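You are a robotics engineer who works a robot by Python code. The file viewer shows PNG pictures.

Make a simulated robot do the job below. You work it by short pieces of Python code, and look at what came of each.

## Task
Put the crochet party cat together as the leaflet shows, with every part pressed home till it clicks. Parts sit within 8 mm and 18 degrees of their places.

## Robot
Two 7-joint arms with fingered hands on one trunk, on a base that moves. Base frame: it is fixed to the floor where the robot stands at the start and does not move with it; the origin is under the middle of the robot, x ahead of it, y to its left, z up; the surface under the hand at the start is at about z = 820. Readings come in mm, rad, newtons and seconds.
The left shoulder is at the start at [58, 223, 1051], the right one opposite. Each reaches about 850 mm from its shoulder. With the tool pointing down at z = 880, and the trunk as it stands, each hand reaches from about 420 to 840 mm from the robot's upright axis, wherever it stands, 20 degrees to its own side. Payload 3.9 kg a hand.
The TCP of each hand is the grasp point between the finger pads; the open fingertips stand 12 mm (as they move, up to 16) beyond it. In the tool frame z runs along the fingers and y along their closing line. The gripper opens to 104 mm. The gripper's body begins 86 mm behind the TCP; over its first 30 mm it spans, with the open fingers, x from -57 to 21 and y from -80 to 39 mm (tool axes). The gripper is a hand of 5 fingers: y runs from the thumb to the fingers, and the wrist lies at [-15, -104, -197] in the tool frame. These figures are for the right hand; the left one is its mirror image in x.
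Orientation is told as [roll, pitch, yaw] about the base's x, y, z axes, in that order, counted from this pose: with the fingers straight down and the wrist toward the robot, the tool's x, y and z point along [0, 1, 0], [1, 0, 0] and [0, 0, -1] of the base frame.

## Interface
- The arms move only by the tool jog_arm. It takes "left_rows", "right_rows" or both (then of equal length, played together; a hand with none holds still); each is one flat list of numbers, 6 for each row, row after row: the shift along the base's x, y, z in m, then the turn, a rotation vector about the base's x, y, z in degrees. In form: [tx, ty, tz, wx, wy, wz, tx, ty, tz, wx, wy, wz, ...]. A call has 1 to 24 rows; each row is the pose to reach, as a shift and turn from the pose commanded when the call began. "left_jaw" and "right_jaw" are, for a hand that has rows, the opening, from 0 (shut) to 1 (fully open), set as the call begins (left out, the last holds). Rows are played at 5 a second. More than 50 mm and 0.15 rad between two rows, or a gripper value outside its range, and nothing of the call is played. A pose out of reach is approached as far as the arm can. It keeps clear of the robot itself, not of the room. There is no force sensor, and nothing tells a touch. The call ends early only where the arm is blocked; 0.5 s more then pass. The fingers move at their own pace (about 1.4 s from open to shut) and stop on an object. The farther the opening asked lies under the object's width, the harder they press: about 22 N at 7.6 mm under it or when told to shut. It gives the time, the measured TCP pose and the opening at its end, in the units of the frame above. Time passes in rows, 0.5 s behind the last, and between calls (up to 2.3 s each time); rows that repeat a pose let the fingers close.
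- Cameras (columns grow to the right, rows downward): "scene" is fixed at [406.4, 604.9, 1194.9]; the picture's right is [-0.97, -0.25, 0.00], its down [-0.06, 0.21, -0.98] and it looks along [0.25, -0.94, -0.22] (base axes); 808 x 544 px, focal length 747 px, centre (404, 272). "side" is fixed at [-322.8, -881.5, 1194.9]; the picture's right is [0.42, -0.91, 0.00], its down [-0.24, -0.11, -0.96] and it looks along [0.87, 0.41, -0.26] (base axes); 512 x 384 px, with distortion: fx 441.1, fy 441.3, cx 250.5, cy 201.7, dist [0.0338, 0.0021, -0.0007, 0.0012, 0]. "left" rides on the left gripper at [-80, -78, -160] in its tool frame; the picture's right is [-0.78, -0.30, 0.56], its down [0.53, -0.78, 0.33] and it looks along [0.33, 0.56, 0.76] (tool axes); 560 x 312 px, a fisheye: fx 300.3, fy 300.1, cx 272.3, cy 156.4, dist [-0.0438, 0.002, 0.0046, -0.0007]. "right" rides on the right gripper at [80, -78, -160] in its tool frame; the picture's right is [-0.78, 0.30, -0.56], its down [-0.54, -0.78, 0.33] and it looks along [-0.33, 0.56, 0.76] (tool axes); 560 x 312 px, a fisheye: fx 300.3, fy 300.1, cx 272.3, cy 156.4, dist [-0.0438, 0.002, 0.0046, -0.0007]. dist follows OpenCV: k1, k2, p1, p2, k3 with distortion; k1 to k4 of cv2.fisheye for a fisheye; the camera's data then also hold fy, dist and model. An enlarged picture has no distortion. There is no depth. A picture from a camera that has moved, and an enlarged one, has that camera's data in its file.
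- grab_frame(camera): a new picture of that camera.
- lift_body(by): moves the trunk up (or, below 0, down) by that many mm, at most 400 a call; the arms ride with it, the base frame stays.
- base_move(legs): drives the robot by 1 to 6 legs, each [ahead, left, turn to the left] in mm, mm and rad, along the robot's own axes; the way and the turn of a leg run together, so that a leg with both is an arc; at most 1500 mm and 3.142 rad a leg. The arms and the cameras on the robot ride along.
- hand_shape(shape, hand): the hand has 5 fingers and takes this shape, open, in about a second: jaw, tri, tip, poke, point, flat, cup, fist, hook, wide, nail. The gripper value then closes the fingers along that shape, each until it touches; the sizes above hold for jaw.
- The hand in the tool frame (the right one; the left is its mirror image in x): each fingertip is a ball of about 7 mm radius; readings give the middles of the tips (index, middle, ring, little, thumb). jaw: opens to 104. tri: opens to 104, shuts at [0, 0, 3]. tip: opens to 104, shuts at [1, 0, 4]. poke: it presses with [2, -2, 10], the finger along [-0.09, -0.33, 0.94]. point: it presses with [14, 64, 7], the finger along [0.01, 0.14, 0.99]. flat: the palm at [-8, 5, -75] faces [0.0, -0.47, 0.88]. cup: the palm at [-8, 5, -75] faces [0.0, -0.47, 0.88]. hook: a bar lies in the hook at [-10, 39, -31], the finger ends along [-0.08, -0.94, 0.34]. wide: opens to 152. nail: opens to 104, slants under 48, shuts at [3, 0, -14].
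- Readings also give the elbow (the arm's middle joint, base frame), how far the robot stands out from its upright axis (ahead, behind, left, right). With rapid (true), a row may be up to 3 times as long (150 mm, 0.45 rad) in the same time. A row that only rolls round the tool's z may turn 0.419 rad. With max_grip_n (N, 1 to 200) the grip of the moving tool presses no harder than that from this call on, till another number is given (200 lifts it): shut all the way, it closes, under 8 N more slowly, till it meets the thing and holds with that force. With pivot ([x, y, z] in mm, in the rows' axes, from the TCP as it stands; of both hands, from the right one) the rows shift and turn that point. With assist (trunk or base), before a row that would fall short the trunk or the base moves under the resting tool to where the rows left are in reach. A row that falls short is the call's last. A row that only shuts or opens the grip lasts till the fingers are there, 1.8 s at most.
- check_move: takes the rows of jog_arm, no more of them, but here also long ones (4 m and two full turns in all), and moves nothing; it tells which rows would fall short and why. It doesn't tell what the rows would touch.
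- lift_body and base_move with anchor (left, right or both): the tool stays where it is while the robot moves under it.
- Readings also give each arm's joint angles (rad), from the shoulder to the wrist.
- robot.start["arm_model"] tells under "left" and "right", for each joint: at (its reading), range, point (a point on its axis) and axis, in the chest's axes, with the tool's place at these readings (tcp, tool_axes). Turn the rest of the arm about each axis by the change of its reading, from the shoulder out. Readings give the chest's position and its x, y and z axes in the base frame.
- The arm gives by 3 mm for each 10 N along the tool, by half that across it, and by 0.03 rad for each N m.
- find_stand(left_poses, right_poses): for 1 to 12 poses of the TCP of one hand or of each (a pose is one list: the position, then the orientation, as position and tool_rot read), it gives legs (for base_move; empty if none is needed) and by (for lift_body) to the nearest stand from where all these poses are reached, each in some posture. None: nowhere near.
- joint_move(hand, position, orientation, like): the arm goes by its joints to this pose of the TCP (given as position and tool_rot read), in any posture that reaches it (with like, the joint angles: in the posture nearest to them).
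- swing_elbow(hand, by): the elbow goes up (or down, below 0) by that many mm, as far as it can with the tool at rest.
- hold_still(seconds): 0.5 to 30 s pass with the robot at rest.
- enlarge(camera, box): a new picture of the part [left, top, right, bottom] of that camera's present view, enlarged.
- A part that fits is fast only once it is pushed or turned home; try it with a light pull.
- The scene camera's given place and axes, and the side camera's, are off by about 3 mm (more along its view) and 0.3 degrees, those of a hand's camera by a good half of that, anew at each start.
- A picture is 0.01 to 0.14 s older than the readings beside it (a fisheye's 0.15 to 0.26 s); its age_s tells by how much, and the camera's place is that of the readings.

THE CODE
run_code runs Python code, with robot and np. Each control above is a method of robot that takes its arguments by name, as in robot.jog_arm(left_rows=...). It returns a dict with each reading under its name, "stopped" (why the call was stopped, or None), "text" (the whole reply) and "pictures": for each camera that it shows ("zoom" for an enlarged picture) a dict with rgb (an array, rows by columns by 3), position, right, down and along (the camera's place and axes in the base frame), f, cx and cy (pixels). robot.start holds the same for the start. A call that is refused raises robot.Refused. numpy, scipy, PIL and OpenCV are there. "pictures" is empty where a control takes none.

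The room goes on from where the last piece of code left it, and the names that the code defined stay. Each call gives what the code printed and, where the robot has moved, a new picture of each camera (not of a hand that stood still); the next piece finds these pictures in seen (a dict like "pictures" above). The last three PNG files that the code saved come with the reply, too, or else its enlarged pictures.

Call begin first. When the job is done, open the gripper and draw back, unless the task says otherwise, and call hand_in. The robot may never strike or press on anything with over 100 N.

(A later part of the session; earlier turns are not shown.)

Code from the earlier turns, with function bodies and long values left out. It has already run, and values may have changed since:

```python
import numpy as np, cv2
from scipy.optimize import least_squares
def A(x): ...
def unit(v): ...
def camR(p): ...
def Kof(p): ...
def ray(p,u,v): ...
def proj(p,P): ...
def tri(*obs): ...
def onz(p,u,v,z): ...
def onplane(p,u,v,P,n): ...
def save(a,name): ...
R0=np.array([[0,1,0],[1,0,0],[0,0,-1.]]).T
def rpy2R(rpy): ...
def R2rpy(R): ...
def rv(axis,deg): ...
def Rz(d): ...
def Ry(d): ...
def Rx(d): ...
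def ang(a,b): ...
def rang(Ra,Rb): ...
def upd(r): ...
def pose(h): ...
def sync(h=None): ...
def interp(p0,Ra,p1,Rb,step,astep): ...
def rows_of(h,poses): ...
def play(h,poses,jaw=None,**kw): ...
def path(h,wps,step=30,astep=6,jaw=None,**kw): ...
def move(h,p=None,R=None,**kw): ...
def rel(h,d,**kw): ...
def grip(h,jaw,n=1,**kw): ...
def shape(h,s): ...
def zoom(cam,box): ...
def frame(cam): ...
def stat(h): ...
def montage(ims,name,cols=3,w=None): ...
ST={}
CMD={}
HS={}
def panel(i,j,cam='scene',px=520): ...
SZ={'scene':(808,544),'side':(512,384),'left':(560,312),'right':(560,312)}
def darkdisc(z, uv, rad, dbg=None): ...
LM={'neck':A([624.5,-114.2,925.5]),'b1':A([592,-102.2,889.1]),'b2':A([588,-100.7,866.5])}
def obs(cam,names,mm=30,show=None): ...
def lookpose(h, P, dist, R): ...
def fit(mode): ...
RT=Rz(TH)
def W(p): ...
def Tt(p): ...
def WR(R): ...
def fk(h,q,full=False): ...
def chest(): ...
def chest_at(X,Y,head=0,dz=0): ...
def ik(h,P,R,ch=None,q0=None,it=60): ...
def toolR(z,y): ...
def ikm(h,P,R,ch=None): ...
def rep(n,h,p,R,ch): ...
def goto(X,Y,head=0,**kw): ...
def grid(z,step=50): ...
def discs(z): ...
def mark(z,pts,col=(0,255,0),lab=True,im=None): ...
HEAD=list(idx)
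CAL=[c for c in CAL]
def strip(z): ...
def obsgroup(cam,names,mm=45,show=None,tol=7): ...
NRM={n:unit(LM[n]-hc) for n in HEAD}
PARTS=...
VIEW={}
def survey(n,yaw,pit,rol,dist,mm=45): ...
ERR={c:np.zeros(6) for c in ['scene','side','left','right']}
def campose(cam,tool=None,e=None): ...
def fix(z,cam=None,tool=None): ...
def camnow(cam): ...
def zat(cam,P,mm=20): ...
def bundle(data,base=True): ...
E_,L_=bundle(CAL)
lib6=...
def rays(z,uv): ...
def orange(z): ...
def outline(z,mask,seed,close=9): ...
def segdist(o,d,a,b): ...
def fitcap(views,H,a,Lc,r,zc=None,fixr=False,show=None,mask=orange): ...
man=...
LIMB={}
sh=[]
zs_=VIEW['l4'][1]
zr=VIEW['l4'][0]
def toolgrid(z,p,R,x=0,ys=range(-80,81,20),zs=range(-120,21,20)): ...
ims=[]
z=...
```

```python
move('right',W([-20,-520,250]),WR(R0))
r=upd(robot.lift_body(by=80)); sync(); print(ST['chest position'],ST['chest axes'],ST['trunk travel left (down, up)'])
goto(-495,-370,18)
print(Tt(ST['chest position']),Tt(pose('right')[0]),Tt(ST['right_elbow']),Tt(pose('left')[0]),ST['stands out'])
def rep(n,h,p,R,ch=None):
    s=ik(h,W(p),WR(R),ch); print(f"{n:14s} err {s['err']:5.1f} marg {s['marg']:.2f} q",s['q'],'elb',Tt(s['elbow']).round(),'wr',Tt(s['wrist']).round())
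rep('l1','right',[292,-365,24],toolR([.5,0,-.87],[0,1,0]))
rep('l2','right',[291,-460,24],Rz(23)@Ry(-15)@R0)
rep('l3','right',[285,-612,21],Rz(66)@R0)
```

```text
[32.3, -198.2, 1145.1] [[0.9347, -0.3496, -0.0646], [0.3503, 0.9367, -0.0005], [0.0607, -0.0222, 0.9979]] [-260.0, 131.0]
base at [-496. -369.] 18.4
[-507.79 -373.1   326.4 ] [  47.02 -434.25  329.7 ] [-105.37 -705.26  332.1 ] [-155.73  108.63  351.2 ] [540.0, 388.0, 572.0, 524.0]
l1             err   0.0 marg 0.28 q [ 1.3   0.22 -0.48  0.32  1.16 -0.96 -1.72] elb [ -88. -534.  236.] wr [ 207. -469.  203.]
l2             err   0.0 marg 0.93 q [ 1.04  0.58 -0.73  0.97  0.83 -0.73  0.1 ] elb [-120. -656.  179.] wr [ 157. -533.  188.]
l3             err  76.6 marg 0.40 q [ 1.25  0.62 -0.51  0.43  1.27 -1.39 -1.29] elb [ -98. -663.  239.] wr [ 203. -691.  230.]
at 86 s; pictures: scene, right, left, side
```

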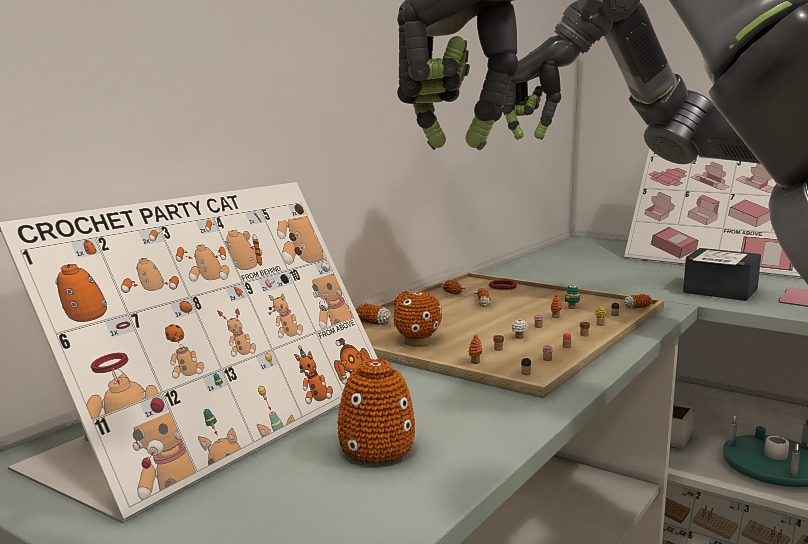

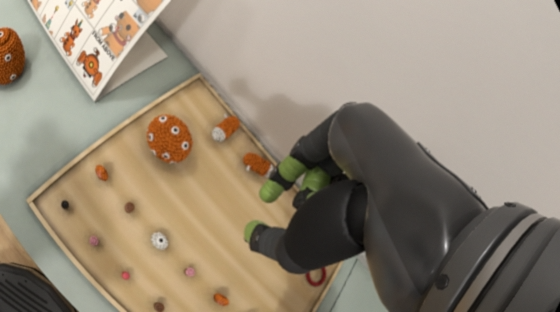

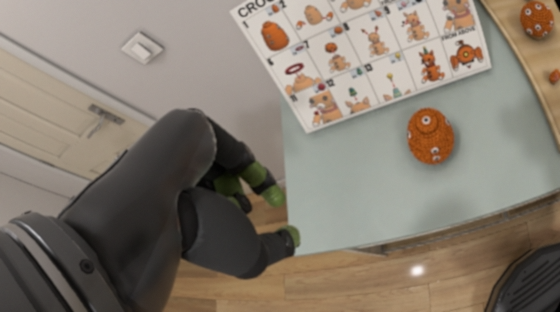

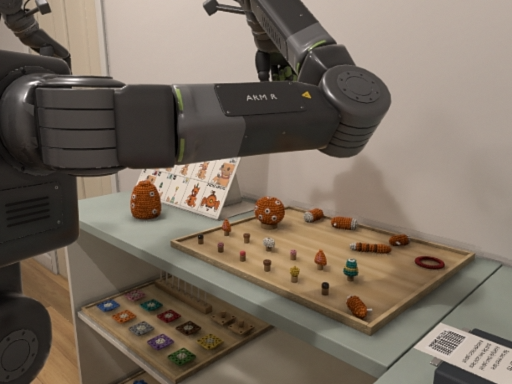

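```python
lib7=r'''
def disccontour(z,c,rpx):
    g=cv2.GaussianBlur(z['rgb'],(0,0),0.8).astype(np.float32).min(2)
    th=np.linspace(0,2*np.pi,48,endpoint=False); rr=np.arange(0,rpx*2.2,0.25)
    U=(c[0]+np.cos(th)[:,None]*rr).astype(np.float32); V=(c[1]+np.sin(th)[:,None]*rr).astype(np.float32)
    S_=cv2.remap(g,U,V,cv2.INTER_LINEAR); hi=np.median(S_.max(1)); lo=np.median(S_[:,:4]); t=lo+(hi-lo)*0.62
    out=[]
    for i in range(len(th)):
        k=np.argmax(S_[i]>t)
        if k>0 and rr[k]<rpx*1.45: out.append([U[i,k],V[i,k]])
    return np.array(out).reshape(-1,2)
def fitcircle(views,P,n,r=2.9,fixP=True):
    cs=[]
    for z,c in views:
        k=disccontour(z,c,r*z['f']/np.linalg.norm(P-z['position']))
        if len(k)>25: cs.append((z,k))
    e1=unit(np.cross(n,[0.3,0.2,1])); e2=np.cross(n,e1)
    def res(x):
        nn=unit(n+x[0]*e1+x[1]*e2); out=[]; a=unit(np.cross(nn,e1)); b=np.cross(nn,a)
        for i,(z,k) in enumerate(cs):
            o,d=rays(z,k); C=P+x[3+2*i]*A(z['right'])+x[4+2*i]*A(z['down'])
            X=o+d*(((C-o)@nn)/(d@nn))[:,None]-C; rad=np.linalg.norm(X,axis=1)
            tang=np.cross(nn,X/rad[:,None]); w=np.abs(d@nn)/np.linalg.norm(np.cross(tang,d),axis=1)
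            out+=list((rad-x[2])*w)
        return A(out)
    s=least_squares(res,np.r_[0,0,r,np.zeros(2*len(cs))],loss='soft_l1',f_scale=0.05)
    return unit(n+s.x[0]*e1+s.x[1]*e2),s.x[2],len(cs),s.fun.std()
def finddisc(z,P,tol=6):
    d=discs(z)
    if not len(d): return None
    u=proj(z,P); k=np.linalg.norm(d-u,axis=1); 
    return d[k.argmin()] if k.min()<tol*z['f']/np.linalg.norm(P-z['position']) else None
'''
import inspect
open('lib7.py','w').write(lib7); exec(lib7)
B0=LM['neck']*[1,1,0]+[0,0,820]
guess={'armP':([0,35,77],[0,1,.3]),'armM':([0,-35,77],[0,-1,.3]),'legP':([0,44,22],[0,1,0]),'legM':([0,-44,22],[0,-1,0]),'b1':([-37.5,0,65],[-1,0,.2]),'b2':([-41.6,0,41],[-1,0,.1]),'neck':([0,0,101],[0,0,1])}
sh=[];BV={}
for n,(p,nn) in guess.items():
    P=B0+RT@p; N=RT@unit(nn); vs=[]
    for cam in ['scene','side','left','right']:
        c=camnow(cam); u,v=proj(c,P)
        if N@unit(c['position']-P)<0.25 or u<0: continue
        z=zat(cam,P,12); k=finddisc(z,P,8)
        if k is not None: vs.append((z,k)); sh.append(cv2.resize(mark(z,[k],lab=False),(240,200)))
    BV[n]=vs
    if len(vs)>1:
        X,e=tri(*[(z,*k) for z,k in vs])
    else: X=onplane(vs[0][0],*vs[0][1],P,N); e=None
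    nf=fitcircle(vs,X,N); print(n,[z['cam'] for z,k in vs],RT.T@(X-B0),e,'n',RT.T@nf[0],nf[1:])
montage(sh,'m.png',cols=6)
```

```text
armP ['scene'] [-1.46 36.11 73.29] None n [-0.05  0.92  0.39] (np.float64(3.297475873497169), 1, np.float64(0.13924004017099426))
armM ['side', 'right'] [  1.36 -33.84  72.42] [0.08 0.08] n [ 0.01 -0.93  0.37] (np.float64(3.343050908091867), 1, np.float64(0.04592531365894233))
legP ['scene'] [-2.38 44.   24.94] None n [-0.01  1.    0.02] (np.float64(3.0790339653272256), 1, np.float64(0.03744637797027936))
legM ['side', 'right'] [  1.52 -41.05  23.39] [0.15 0.15] n [ 0.01 -1.    0.04] (np.float64(3.270893553733115), 1, np.float64(0.05448498313073576))
b1 ['scene', 'side', 'left'] [-36.57  -1.06  64.94] [0.67 0.98 1.51] n [-0.97 -0.03  0.24] (np.float64(3.2388064222658928), 3, np.float64(0.05666444921487032))
b2 ['scene', 'side', 'left'] [-40.67  -1.19  40.94] [0.68 0.98 1.51] n [-0.99 -0.02  0.14] (np.float64(3.250023623505992), 3, np.float64(0.05397694764972501))
neck ['scene', 'left'] [  1.77  -1.03 100.71] [0.93 0.93] n [-0.04  0.03  1.  ] (np.float64(3.1834069041170783), 2, np.float64(0.05316976780656467))
at 86 s; pictures: m.png
```

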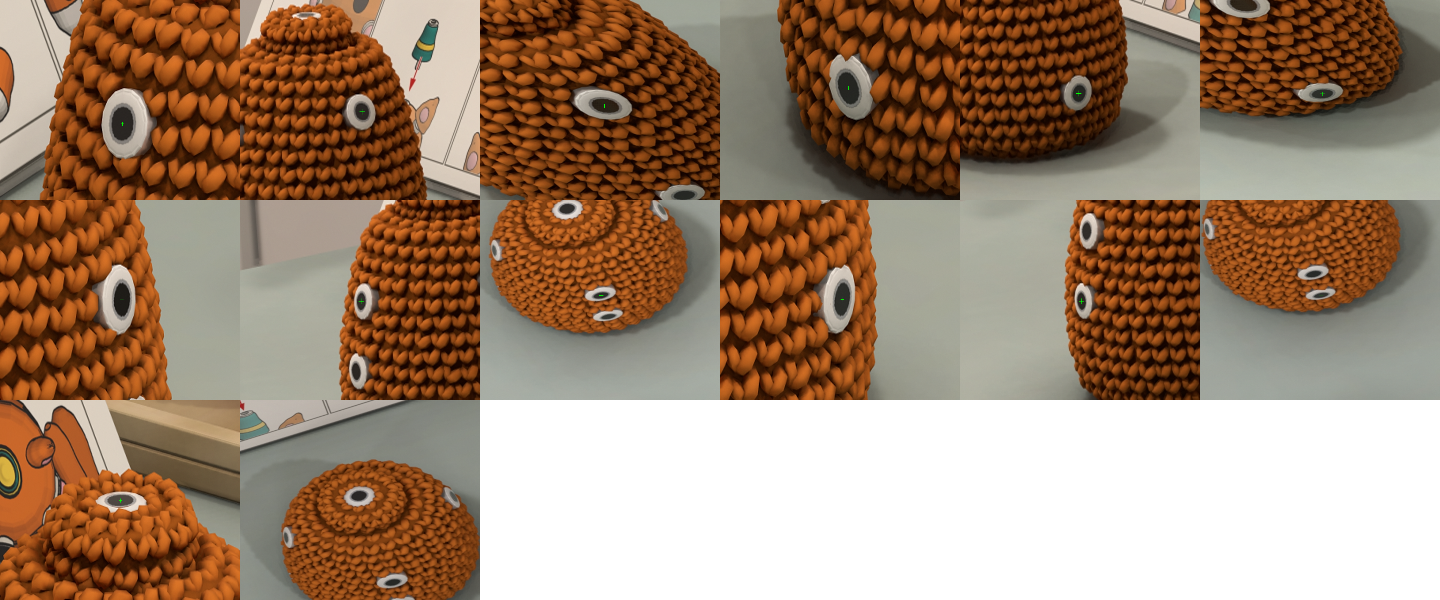

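```python
BODY={'neck':([0,0,100.8],[0,0,1]),'b1':([-37.5,0,64.8],[-.97,0,.24]),'b2':([-41.6,0,40.8],[-.99,0,.13]),
 'armP':([0,34.5,72.4],[0,.925,.38]),'armM':([0,-34.5,72.4],[0,-.925,.38]),'legP':([0,42,23.4],[0,1,.03]),'legM':([0,-42,23.4],[0,-1,.03]),'tail':([42,0,22],[1,0,0])}
BODY={k:(A(p),unit(n)) for k,(p,n) in BODY.items()}
def dsk(u,v): return A([u-0.037*v, v+0.006*u])
def lcam(P,az,el,dist,s,u0,v0):
    f=-(Rz(az)@A([-np.cos(np.radians(el)),0,np.sin(np.radians(el))])); r=unit(np.cross(f,[0,0,1])); d=np.cross(f,r)
    q=A(P)-[0,0,55]; k=s*dist/(dist+q@f); return A([u0+k*(q@r),v0+k*(q@d)])
def limbpts(sock,off,pitch,L,ex=0):
    p,n=BODY[sock]; f=A([-1,0,0]); dn=np.cross(n,f); dn*=-np.sign(dn[2])
    a=np.cos(np.radians(pitch))*f+np.sin(np.radians(pitch))*dn; H=p+n*(off+ex); return H,H+a*L
P1={'neck':(262,170),'b1':(201,340),'b2':(197,431),'armM':(380,293),'legM':(409,473)}
P3={'neck':(1347,215),'b1':(1305,338),'b2':(1303,404),'armM':(1434,302)}
def res(x):
    az,el,dist=x[:3]; out=[]
    for P,c in ((P1,x[3:6]),(P3,x[6:9])):
        for n,uv in P.items(): out+=list(lcam(BODY[n][0],az,el,dist,*c)-dsk(*uv))
    c=x[6:9]; pl,Ll,ol,pa_,La,oa=x[9:15]
    for s_,uvs in (('legP',[(1215,395),(1170,442)]),('legM',[(1493,440),(1447,487)])):
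        for X,uv in zip(limbpts(s_,ol,pl,Ll),uvs): out+=list((lcam(X,az,el,dist,*c)-dsk(*uv))*0.5)
    for s_,uvs in (('armP',[(1158,218),(1114,275)]),('armM',[(1536,279),(1519,341)])):
        for X,uv in zip(limbpts(s_,oa,pa_,La),uvs): out+=list((lcam(X,az,el,dist,*c)-dsk(*uv))*0.5)
    return A(out)
s=least_squares(res,[26,20,500,3.8,260,360,2.8,1340,350,0,42,15,30,34,35]); print(s.x, s.fun.round(1))
# tail in panel 4 (seen from behind)
P4={'neck':(152,738),'armM':(56,846),'legM':(42,1004),'tail':(227,1013)}
def res4(x):
    az,c=x[0],x[1:4]; out=[]
    for n,uv in P4.items():
        p=BODY[n][0].copy()
        if n=='tail': p[2]=x[4]
        out+=list(lcam(p,az,s.x[1],s.x[2],*c)-dsk(uv[0],uv[1]-596))
    H=A([42+x[5],0,x[4]]); a=A([0,np.sin(np.radians(x[6])),np.cos(np.radians(x[6]))])
    for X,uv in ((H-a*0,(301,1050)),(H+a*x[7],(353,830))): out+=list(lcam(X,az,s.x[1],s.x[2],*c)-dsk(uv[0],uv[1]-596))
    return A(out)
s4=least_squares(res4,[150,3,160,300,22,40,15,70]); print(s4.x,s4.fun.round(1))
```

```text
[2.77e+01 1.82e+01 8.23e+09 3.78e+00 2.54e+02 3.38e+02 2.74e+00 1.34e+03 3.43e+02 1.10e+01 3.85e+01 1.47e+01 3.28e+01 3.22e+01 4.54e+01] [-1.9  1.8 -0.5  0.6 -0.3 -0.  -0.  -1.   2.7 -1.3  0.5  0.9 -0.8  0.4 -1.6  0.1  0.5  1.1  0.7 -0.2 -0.3  0.3  0.3 -0.9  0.3 -0.3  1.9 -1.3 -0.4  0.4 -0.1
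 -2.3  0.3 -0.6]
[150.8    3.29 146.25 287.3   25.48  43.54  17.44  70.33] [-0.5  1.1  0.3 -0.1 -1.5 -0.9  2.2 -0.9 -0.5  0.9 -0.   0. ]
at 86 s; pictures: none, as the robot has not moved
```

```python
lib8=r'''
def go(h,p=None,R=None,corr=1,via=(),**kw):
    """free-air move, referred to the reading, with a final correction"""
    p=CMD[h][0] if p is None else A(p); R=CMD[h][1] if R is None else R
    sync(h); ok=path(h,list(via)+[(p,R)],**kw)
    for k in range(corr):
        if not ok: break
        q,Q=pose(h)
        if np.linalg.norm(q-p)<0.6 and rang(Q,R)<0.4: break
        sync(h); ok=move(h,p,R)
    return ok
def where(h):
    p,R=pose(h); print(h,'T',Tt(p).round(1),'gap',ST[h+'_finger_gap'],'cmd err',(RT.T@(p-CMD[h][0])).round(1),round(rang(R,CMD[h][1]),1),'elbow',Tt(ST[h+'_elbow']).round(),'q',ST[h+'_joint angles'])
def plan(h,wps,step=30,astep=6):
    """follow the path with my own arm model: worst error, margin, lowest elbow"""
    p0,Ra=CMD[h]; q=ST[h+'_joint angles']; we=0; wm=9; el=1e9
    for p,R in wps:
        for pp,RR in interp(p0,Ra,A(p),R,step,astep):
            s=ik(h,pp,RR,None,q,it=14); q=s['q']; we=max(we,s['err']); wm=min(wm,s['marg']); el=min(el,Tt(s['elbow'])[2])
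        p0,Ra=A(p),R
    print('plan: err %.1f margin %.2f lowest elbow %.0f'%(we,wm,el),'q',q,'elbow',Tt(s['elbow']).round()); return we<3
def opening(mm): return float(np.clip(mm/104,0,1))
def tips(h):
    p,R=pose(h); return p+A(ST[h+'_fingertips'])@R.T
'''
open('lib8.py','w').write(lib8); exec(lib8)
shape('right','tri'); grip('right',opening(52))
Rg=WR(toolR([np.sin(np.radians(38)),0,-np.cos(np.radians(38))],[0,1,0])); G=W([291,-364.7,24]); pg=G-Rg[:,2]*3.5
wps=[(W([180,-440,200]),Rg),(pg+[0,0,50]-Rg[:,2]*20,Rg)]
if plan('right',wps+[(pg,Rg)]):
    go('right',*wps[1],via=wps[:1]); where('right')
    z=zat('right',G,50); z2=zat('scene',G+[0,0,20],50); z3=zat('side',G+[0,0,20],50)
    montage([mark(k,proj(k,[G,LIMB['l1']['H']])) for k in (z,z2,z3)],'m.png',w=500)
```

```text
plan: err 0.0 margin 0.35 lowest elbow 193 q [ 1.15  0.37 -0.7   0.71  1.26 -0.83 -1.55] elbow [-102. -583.  193.]
right T [ 274.7 -365.7   91.1] gap 51.9 cmd err [-1.8 -1.  -1.4] 0.1 elbow [ -95. -628.  230.] q [1.258, 0.529, -0.963, 0.951, 1.356, -0.843, -1.288]
at 94 s; pictures: scene, right, side, m.png
```

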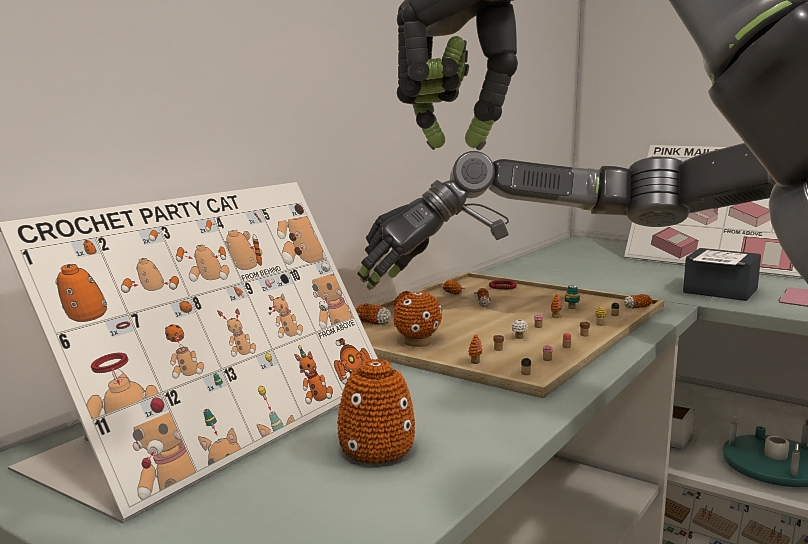

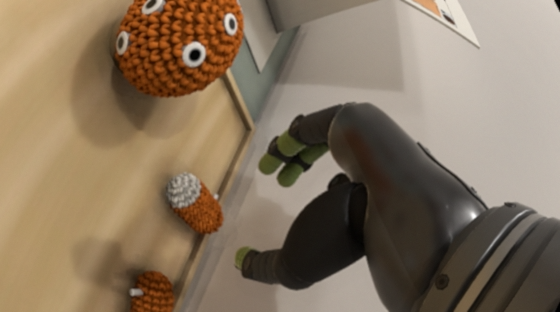

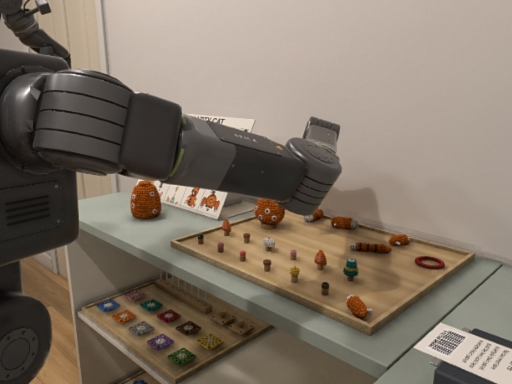

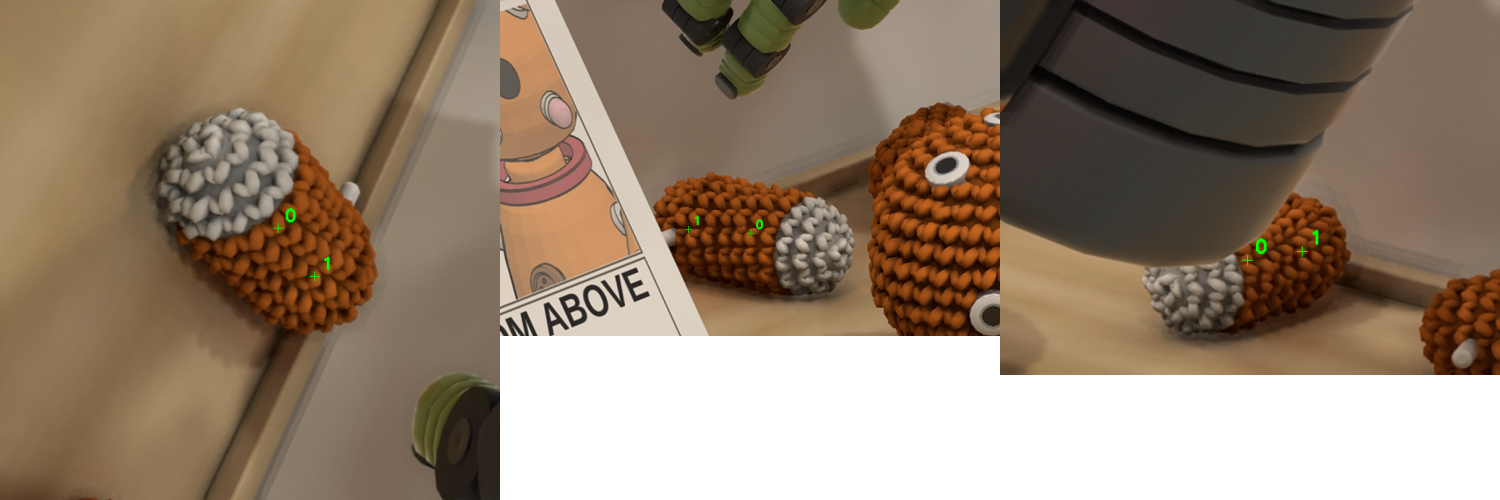

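```python
path('right',[(pg-Rg[:,2]*15+[0,0,5],Rg),(pg,Rg)],step=15); where('right')
z0=zat('right',G,50)
grip('right',0.0,max_grip_n=10); where('right'); print(ST['right_fingertips'])
z1=zat('right',G,50)
rel('right',RT@[-10,0,25],step=10); where('right')
z2=zat('right',CMD['right'][0],50); z3=zat('scene',CMD['right'][0],50)
montage([z0['rgb'],z1['rgb'],z2['rgb'],z3['rgb']],'m.png',w=400,cols=4)
```

```text
right T [ 287.1 -365.4   26.2] gap 51.9 cmd err [-1.8 -0.7 -0.6] 0.1 elbow [ -98. -599.  209.] q [1.192, 0.431, -0.918, 0.738, 1.419, -0.756, -1.504]
right T [ 286.8 -365.7   26.1] gap 24.8 cmd err [-2.1 -1.  -0.7] 0.1 elbow [ -98. -599.  209.] q [1.192, 0.431, -0.918, 0.738, 1.419, -0.756, -1.504]
[[8.4, 17.1, 4.1], [-7.7, 18.5, 3.9], [-25.4, -6.5, -59.8], [-35.5, -6.6, -65.8], [0.1, -21.1, 3.6]]
right T [ 276.9 -366.8   48.6] gap 24.7 cmd err [-1.9 -2.1 -3.2] 0.2 elbow [ -98. -624.  214.] q [1.213, 0.503, -0.979, 0.876, 1.407, -0.773, -1.374]
at 99 s; pictures: scene, right, side, m.png
```

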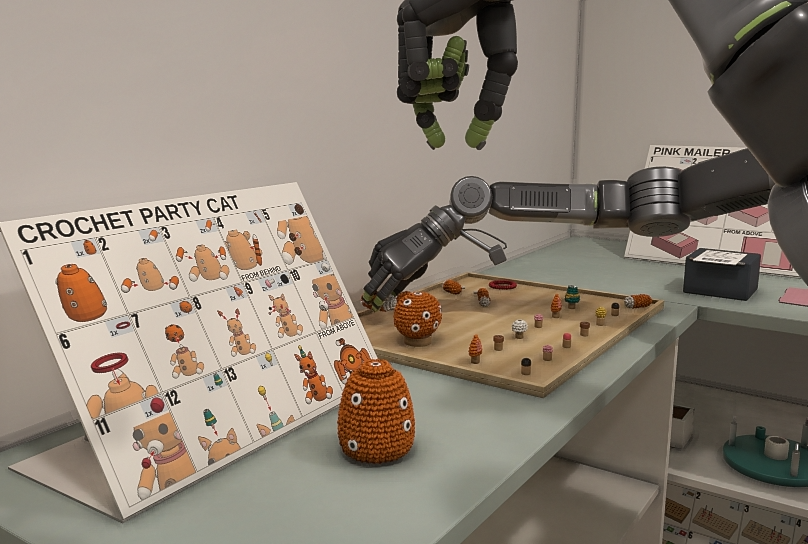

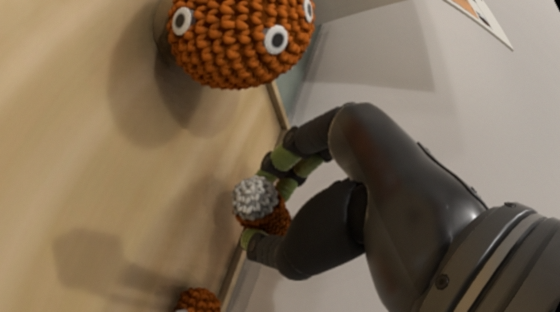

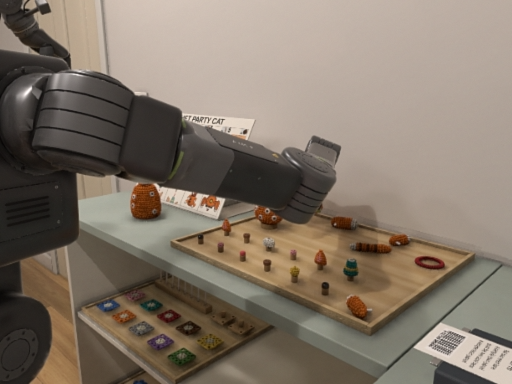

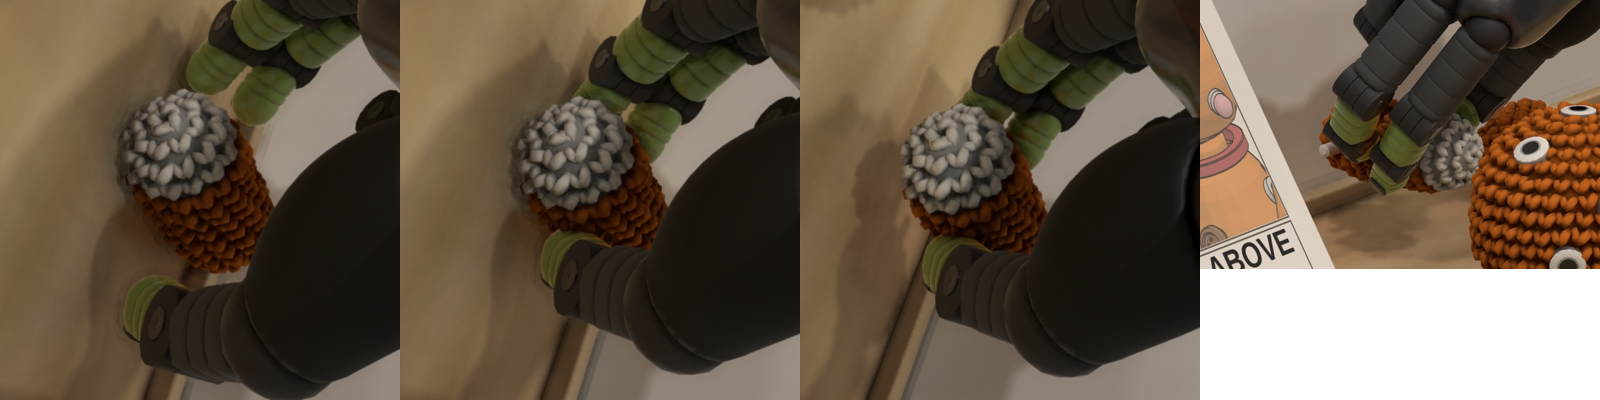

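```python
path('right',[(W([250,-380,130]),Rg),(W([200,-400,190]),Rg)]); where('right')
for i in range(2): upd(robot.hold_still(seconds=0.5)); where('right')
Pc=W([-76,-238,5]); zz=[zat(c,Pc,22) for c in ('scene','side')]
montage([grid(k) for k in zz],'m.png')
for X,Y in [(-50,-140),(-20,-150)]:
    plan('right',[(W([X,Y-60,190]),Rg),(W([X,Y,20]),Rg)])
```

```text
right T [ 199.6 -405.7  187.3] gap 25.8 cmd err [-0.4 -5.7 -2.7] 0.2 elbow [-114. -714.  257.] q [1.307, 0.812, -0.962, 1.463, 1.328, -1.011, -0.949]
right T [ 199.4 -406.   187.9] gap 26.4 cmd err [-0.6 -6.  -2.1] 0.3 elbow [-115. -714.  260.] q [1.307, 0.813, -0.962, 1.464, 1.33, -1.012, -0.949]
right T [ 199.6 -406.1  187.7] gap 26.4 cmd err [-0.4 -6.1 -2.3] 0.3 elbow [-115. -714.  260.] q [1.307, 0.813, -0.962, 1.464, 1.33, -1.012, -0.949]
plan: err 0.0 margin 0.46 lowest elbow 146 q [ 1.02  0.24 -1.34  1.77  0.31 -1.15  0.02] elbow [-129. -543.  146.]
plan: err 0.0 margin 0.51 lowest elbow 147 q [ 1.02  0.28 -1.29  1.73  0.36 -1.09 -0.05] elbow [-127. -555.  147.]
at 102 s; pictures: scene, right, side, m.png
```

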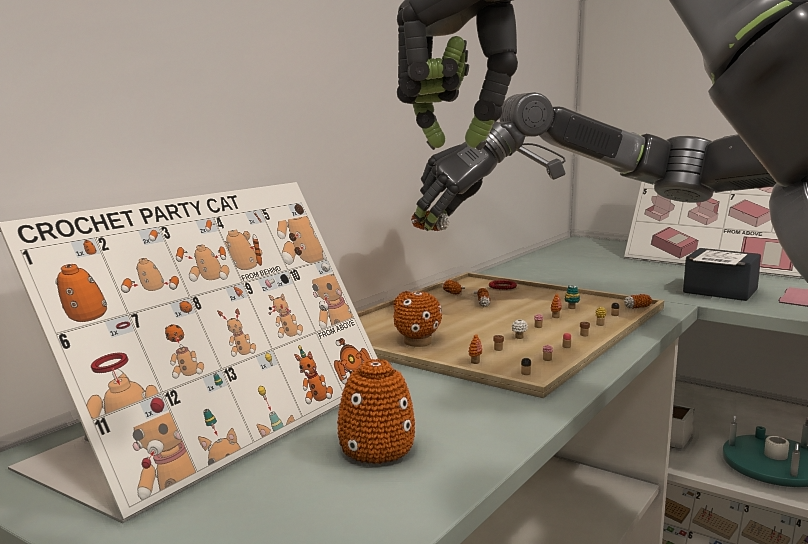

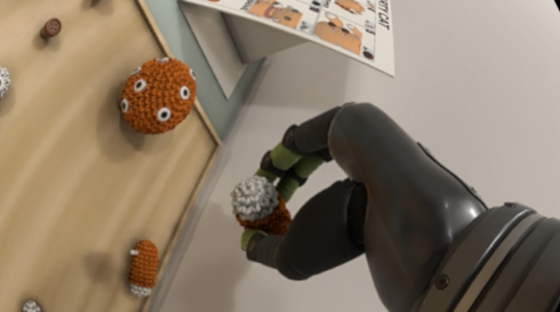

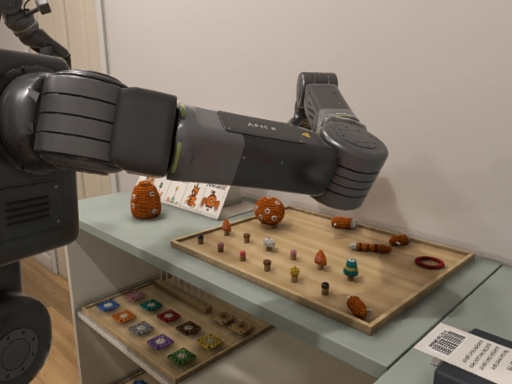

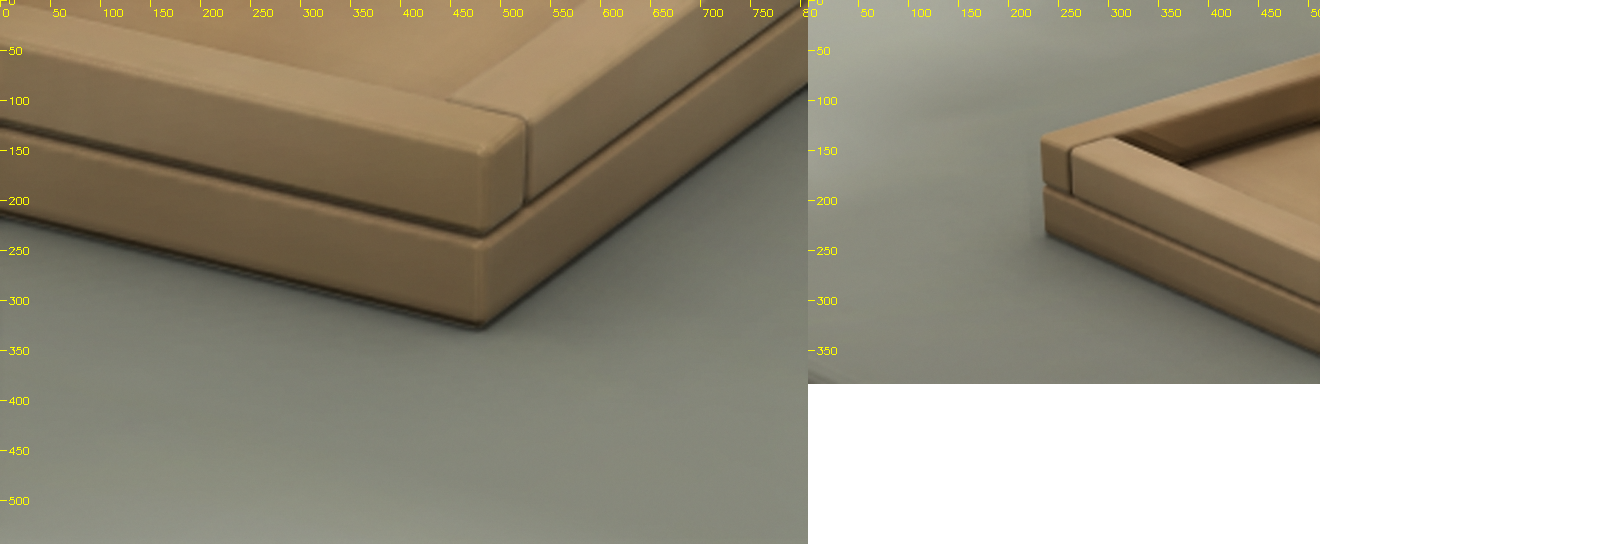

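```python
print('table corner',*[Tt(tri((zz[0],*a),(zz[1],*b))[0]) for a,b in [((483,329),(238,234)),((483,238),(237,186)),((483,148),(233,137))]])
def checkcam(cam,names,mm=45):
    Ps=np.array([LM[n] for n in names]); z=zat(cam,Ps.mean(0),mm); es=[]
    for n in names:
        if n in NRM and NRM[n]@unit(z['position']-LM[n])<0.3: continue
        k=finddisc(z,LM[n],8)
        if k is not None:
            o,d=ray(z,*k); v=LM[n]-o; es.append(v-d*(v@d))
    print(cam,'true minus reading (across the view), T:',RT.T@np.mean(es,0),len(es),'view dir',RT.T@d); return z
checkcam('right',HEAD); print(ST['robot x, y, heading'],ST['chest position'])
```

```text
table corner [ -81.61 -240.91    0.59] [ -81.32 -240.91    8.26] [ -81.25 -240.45   16.01]
right true minus reading (across the view), T: [-1.35  1.27  0.11] 4 view dir [ 0.4   0.47 -0.79]
[32.2, -286.0, -0.035] [19.8, -285.0, 1147.9]
at 102 s; pictures: 213_zoom.png
```

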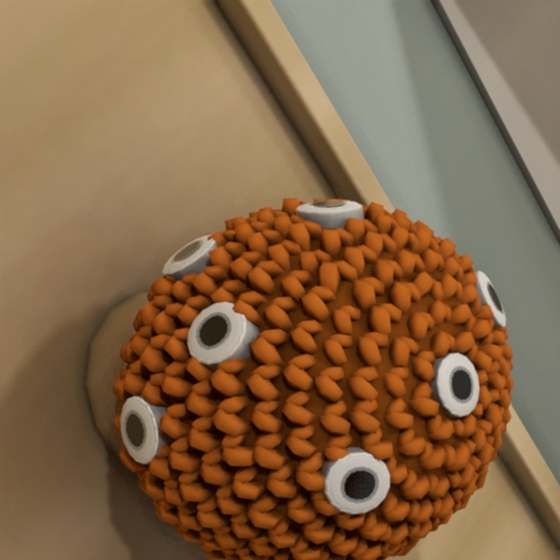

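```python
lib9=r'''
def settle(t=0.5): upd(robot.hold_still(seconds=t))
def go(h,p=None,R=None,corr=1,via=(),tol=0.7,**kw):
    p=CMD[h][0] if p is None else A(p); R=CMD[h][1] if R is None else R
    sync(h); ok=path(h,list(via)+[(p,R)],**kw)
    for k in range(corr):
        if not ok: break
        q,Q=pose(h)
        if np.linalg.norm(q-p)<tol and rang(Q,R)<0.4: break
        sync(h); ok=move(h,p,R)
    return ok
'''
open('lib9.py','w').write(lib9); exec(lib9)
Ps=W([-50,-140,18.8])
go('right',Ps+[0,0,30],Rg,via=[(W([60,-330,200]),Rg),(W([-50,-170,160]),Rg)]); where('right')
go('right',Ps,Rg,step=10,corr=0); where('right')
grip('right',opening(50)); 
rel('right',[0,0,50]-Rg[:,2]*10,step=15); where('right')
zz=[zat(c,Ps,45) for c in ('right','scene','side')]; montage([grid(k) for k in zz],'m.png',w=500)
```

```text
right T [ -48.2 -138.7   49.4] gap 25.7 cmd err [1.8 1.3 0.6] 0.2 elbow [-116. -540.  173.] q [1.127, 0.246, -1.358, 1.803, 0.396, -1.192, 0.059]
right T [ -50.4 -137.5   19.3] gap 25.6 cmd err [-0.4  2.5  0.5] 0.3 elbow [-124. -546.  154.] q [1.07, 0.248, -1.388, 1.773, 0.321, -1.14, 0.075]
right T [ -58.2 -136.6   77.3] gap 49.6 cmd err [-2.1  3.4  0.6] 0.2 elbow [-108. -536.  182.] q [1.168, 0.232, -1.337, 1.854, 0.428, -1.265, 0.07]
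at 112 s; pictures: scene, right, side, m.png
```

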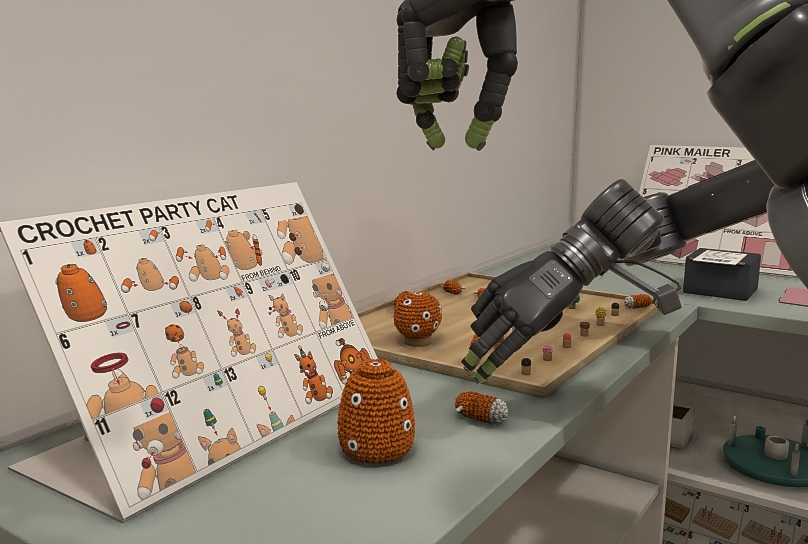

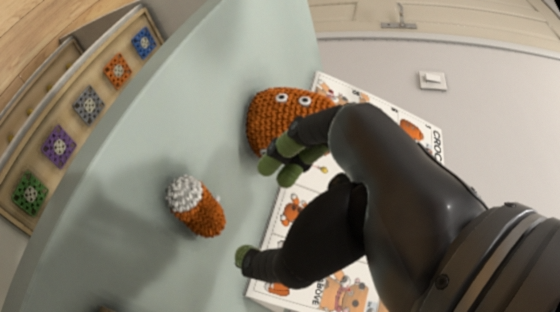

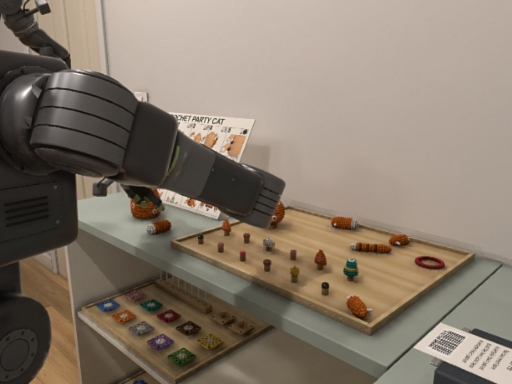

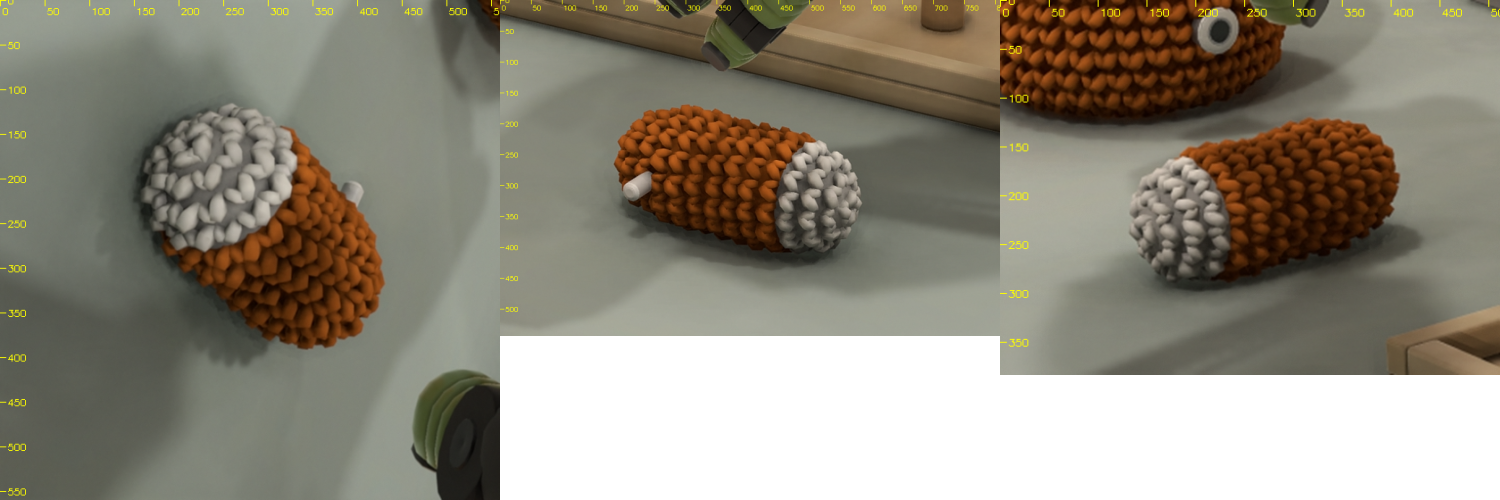

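```python
H,ax,r=fitcap(zz,W([-26,-137,15]),RT@[-1,0,0],42,15.5); print(Tt(H),RT.T@ax,r)
LIMB['l1'].update(H=H,a=ax)
def tilt(h,t,yaw=0,pitch=0):
    """tool leaned t degrees from the vertical, out to its own side; thumb toward the robot"""
    s=1 if h=='right' else -1
    return WR(Rz(yaw)@Ry(pitch)@toolR([0,s*np.sin(np.radians(t)),-np.cos(np.radians(t))],[1,0,0]))
go('right',W([-40,-330,230]),tilt('right',20,18),via=[(W([-60,-200,200]),Rg)],corr=0)
go('left',W([-130,-20,260]),tilt('left',20,18),corr=0)
for X,Y in [(-560,-30),(-520,-30)]:
    ch=chest_at(X,Y,0,88); ch=(ch[0]-RT@[30,0,0],RT@Ry(4))
    for n,h,p,R in [('Lhold','left',[5,0,52],tilt('left',45)),('Rleg','right',[-15,-57,22],tilt('right',30)),('Rpick','right',[-45,-137,18],tilt('right',30)),('Rarm','right',[-10,-50,70],tilt('right',20,0,-34))]:
        s=ikm(h,W(p),R,ch); print(n,round(s['err']),round(s['marg'],2),s['q'],Tt(s['elbow']).round())
goto(-540,-30,0); where('left'); where('right')
```

```text
[ -27.68 -139.43   15.19] [-1.   -0.    0.01] 14.992766976438443
Lhold 0 0.86 [ 0.82  0.53 -0.83  1.66  0.87 -0.85  1.05] [-323.  345.  120.]
Rleg 0 0.8 [ 0.88  0.5  -0.96  1.72  0.65 -1.04  1.16] [-309. -398.  128.]
Rpick 0 0.64 [ 0.77  0.74 -0.88  1.87  0.76 -0.97  1.09] [-358. -464.  139.]
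Rarm 0 0.58 [ 0.54  0.34 -0.76  1.94 -0.16 -0.95  1.03] [-376. -350.   51.]
Lhold 0 0.69 [ 0.73  0.58 -0.79  1.82  0.79 -0.89  1.14] [-307.  358.  108.]
Rleg 0 0.64 [ 0.8   0.54 -0.94  1.87  0.58 -1.1   1.23] [-289. -410.  117.]
Rpick 0 0.49 [ 0.68  0.79 -0.85  2.02  0.69 -1.01  1.17] [-342. -478.  134.]
Rarm 0 0.45 [ 0.44  0.34 -0.76  2.07 -0.22 -1.01  1.01] [-364. -352.   37.]
base at [-537.  -43.] 0.3
left T [-81.2 172.2 259.3] gap 14.5 cmd err [0. 0. 0.] 0.0 elbow [-337.  452.  267.] q [1.23, 1.009, -0.656, 2.082, 1.304, -1.531, 1.005]
right T [ -89.4 -146.   229.1] gap 50.2 cmd err [0. 0. 0.] 0.0 elbow [-262. -454.  218.] q [1.154, 0.653, -0.672, 2.178, 0.998, -1.744, 1.223]
at 122 s; pictures: scene, right, left, side
```

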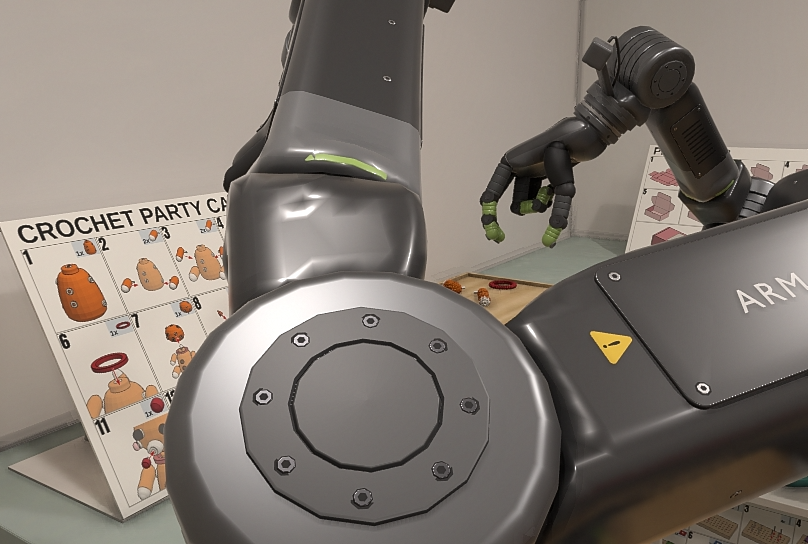

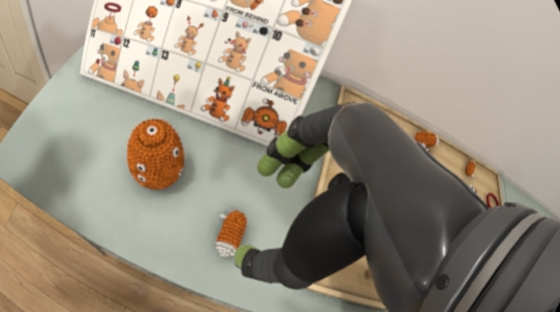

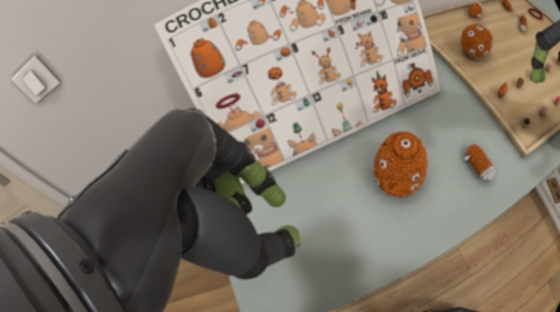

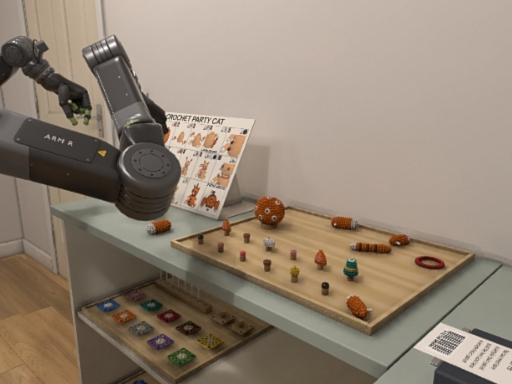

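```python
for n,(p,nn) in BODY.items():
    if n not in LM: LM[n]=B0+RT@p
    NRM[n]=RT@nn
for n in ['armP','armM','legP','legM','b1','b2','neck']:
    for z,k in BV[n]: CAL.append((z['cam'],strip(z),n,k,None))
BN=['neck','b1','b2','armP','armM','legP','legM']
def infield(cam,P):
    u,v=proj(camnow(cam),P); W_,H_=SZ[cam]; return 12<u<W_-12 and 12<v<H_-12
def obseach(cam,names,show=None,tol=6,minc=0.22):
    got=[]
    for n in names:
        c=camnow(cam)
        if NRM[n]@unit(c['position']-LM[n])<minc or not infield(cam,LM[n]): continue
        z=zat(cam,LM[n],10); k=finddisc(z,LM[n],tol)
        if k is not None:
            got.append((n,z,k))
            if show is not None: u=k.astype(int); show.append(np.pad(mark(z,[k],lab=False),((80,80),(80,80),(0,0)))[u[1]:u[1]+160,u[0]:u[0]+160])
    return got
sh=[]
for h,s in (('right',-1),('left',1)):
    for (t,yaw,pit,p) in [(30,0,0,[-20,130,120]),(45,0,-10,[-40,110,70]),(50,25,-10,[-20,130,80]),(30,-25,-20,[-90,90,90]),(20,0,0,[-30,130,170])]:
        R=tilt(h,t,-s*yaw,pit); P=W([p[0],s*p[1],p[2]])
        if not plan(h,[(P,R)]): continue
        go(h,P,R,corr=0); settle()
        g=obseach(h,BN,sh); print(h,[n for n,_,_ in g])
        for n,z,k in g: CAL.append((h,strip(z),n,k,None))
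montage(sh,'m.png',cols=12,w=100)
```

```text
plan: err 0.0 margin 0.36 lowest elbow 216 q [ 1.11  0.8  -1.05  1.95  0.93 -1.08  1.25] elbow [-294. -484.  216.]
right ['neck', 'b1', 'b2', 'armM']
plan: err 0.0 margin 0.51 lowest elbow 111 q [ 0.55  0.72 -0.69  2.    0.69 -0.75  1.11] elbow [-374. -469.  111.]
right ['neck', 'b1', 'b2', 'armM', 'legM']
plan: err 0.0 margin 0.58 lowest elbow 116 q [ 0.69  0.63 -0.57  1.56  1.66 -0.94  0.08] elbow [-336. -448.  118.]
right ['neck', 'b1', 'b2', 'armM', 'legM']
plan: err 0.0 margin 0.21 lowest elbow 18 q [ 0.31  0.21 -0.7   2.3  -0.39 -1.49  1.2 ] elbow [-415. -317.   18.]
right ['neck', 'b1', 'b2']
plan: err 0.0 margin 0.21 lowest elbow 47 q [ 1.25  0.71 -1.    1.98  0.95 -1.4   1.23] elbow [-264. -462.  239.]
right ['neck', 'b1', 'b2', 'armM']
plan: err 0.0 margin 0.44 lowest elbow 227 q [ 1.07  0.97 -0.98  1.92  1.11 -0.99  1.04] elbow [-341.  446.  227.]
left ['neck', 'b1', 'b2', 'armP', 'legP']
plan: err 0.0 margin 0.54 lowest elbow 154 q [ 0.55  0.95 -0.69  1.96  1.   -0.59  0.93] elbow [-406.  442.  154.]
left ['neck', 'b1', 'b2', 'armP', 'legP']
plan: err 0.0 margin 0.63 lowest elbow 117 q [ 0.65  0.68 -0.4   1.47  1.75 -1.12 -0.08] elbow [-356.  383.  117.]
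left ['neck', 'b1', 'armP', 'legP']
plan: err 0.0 margin 0.12 lowest elbow 36 q [ 0.27  0.46 -0.55  2.39 -0.15 -1.41  1.24] elbow [-434.  320.   36.]
left ['neck', 'b1', 'b2']
plan: err 0.0 margin 0.15 lowest elbow 87 q [ 1.2   0.9  -0.94  1.98  1.07 -1.3   1.06] elbow [-314.  432.  246.]
left ['neck', 'b1', 'b2', 'armP']
at 145 s; pictures: scene, right, left, side, m.png
```

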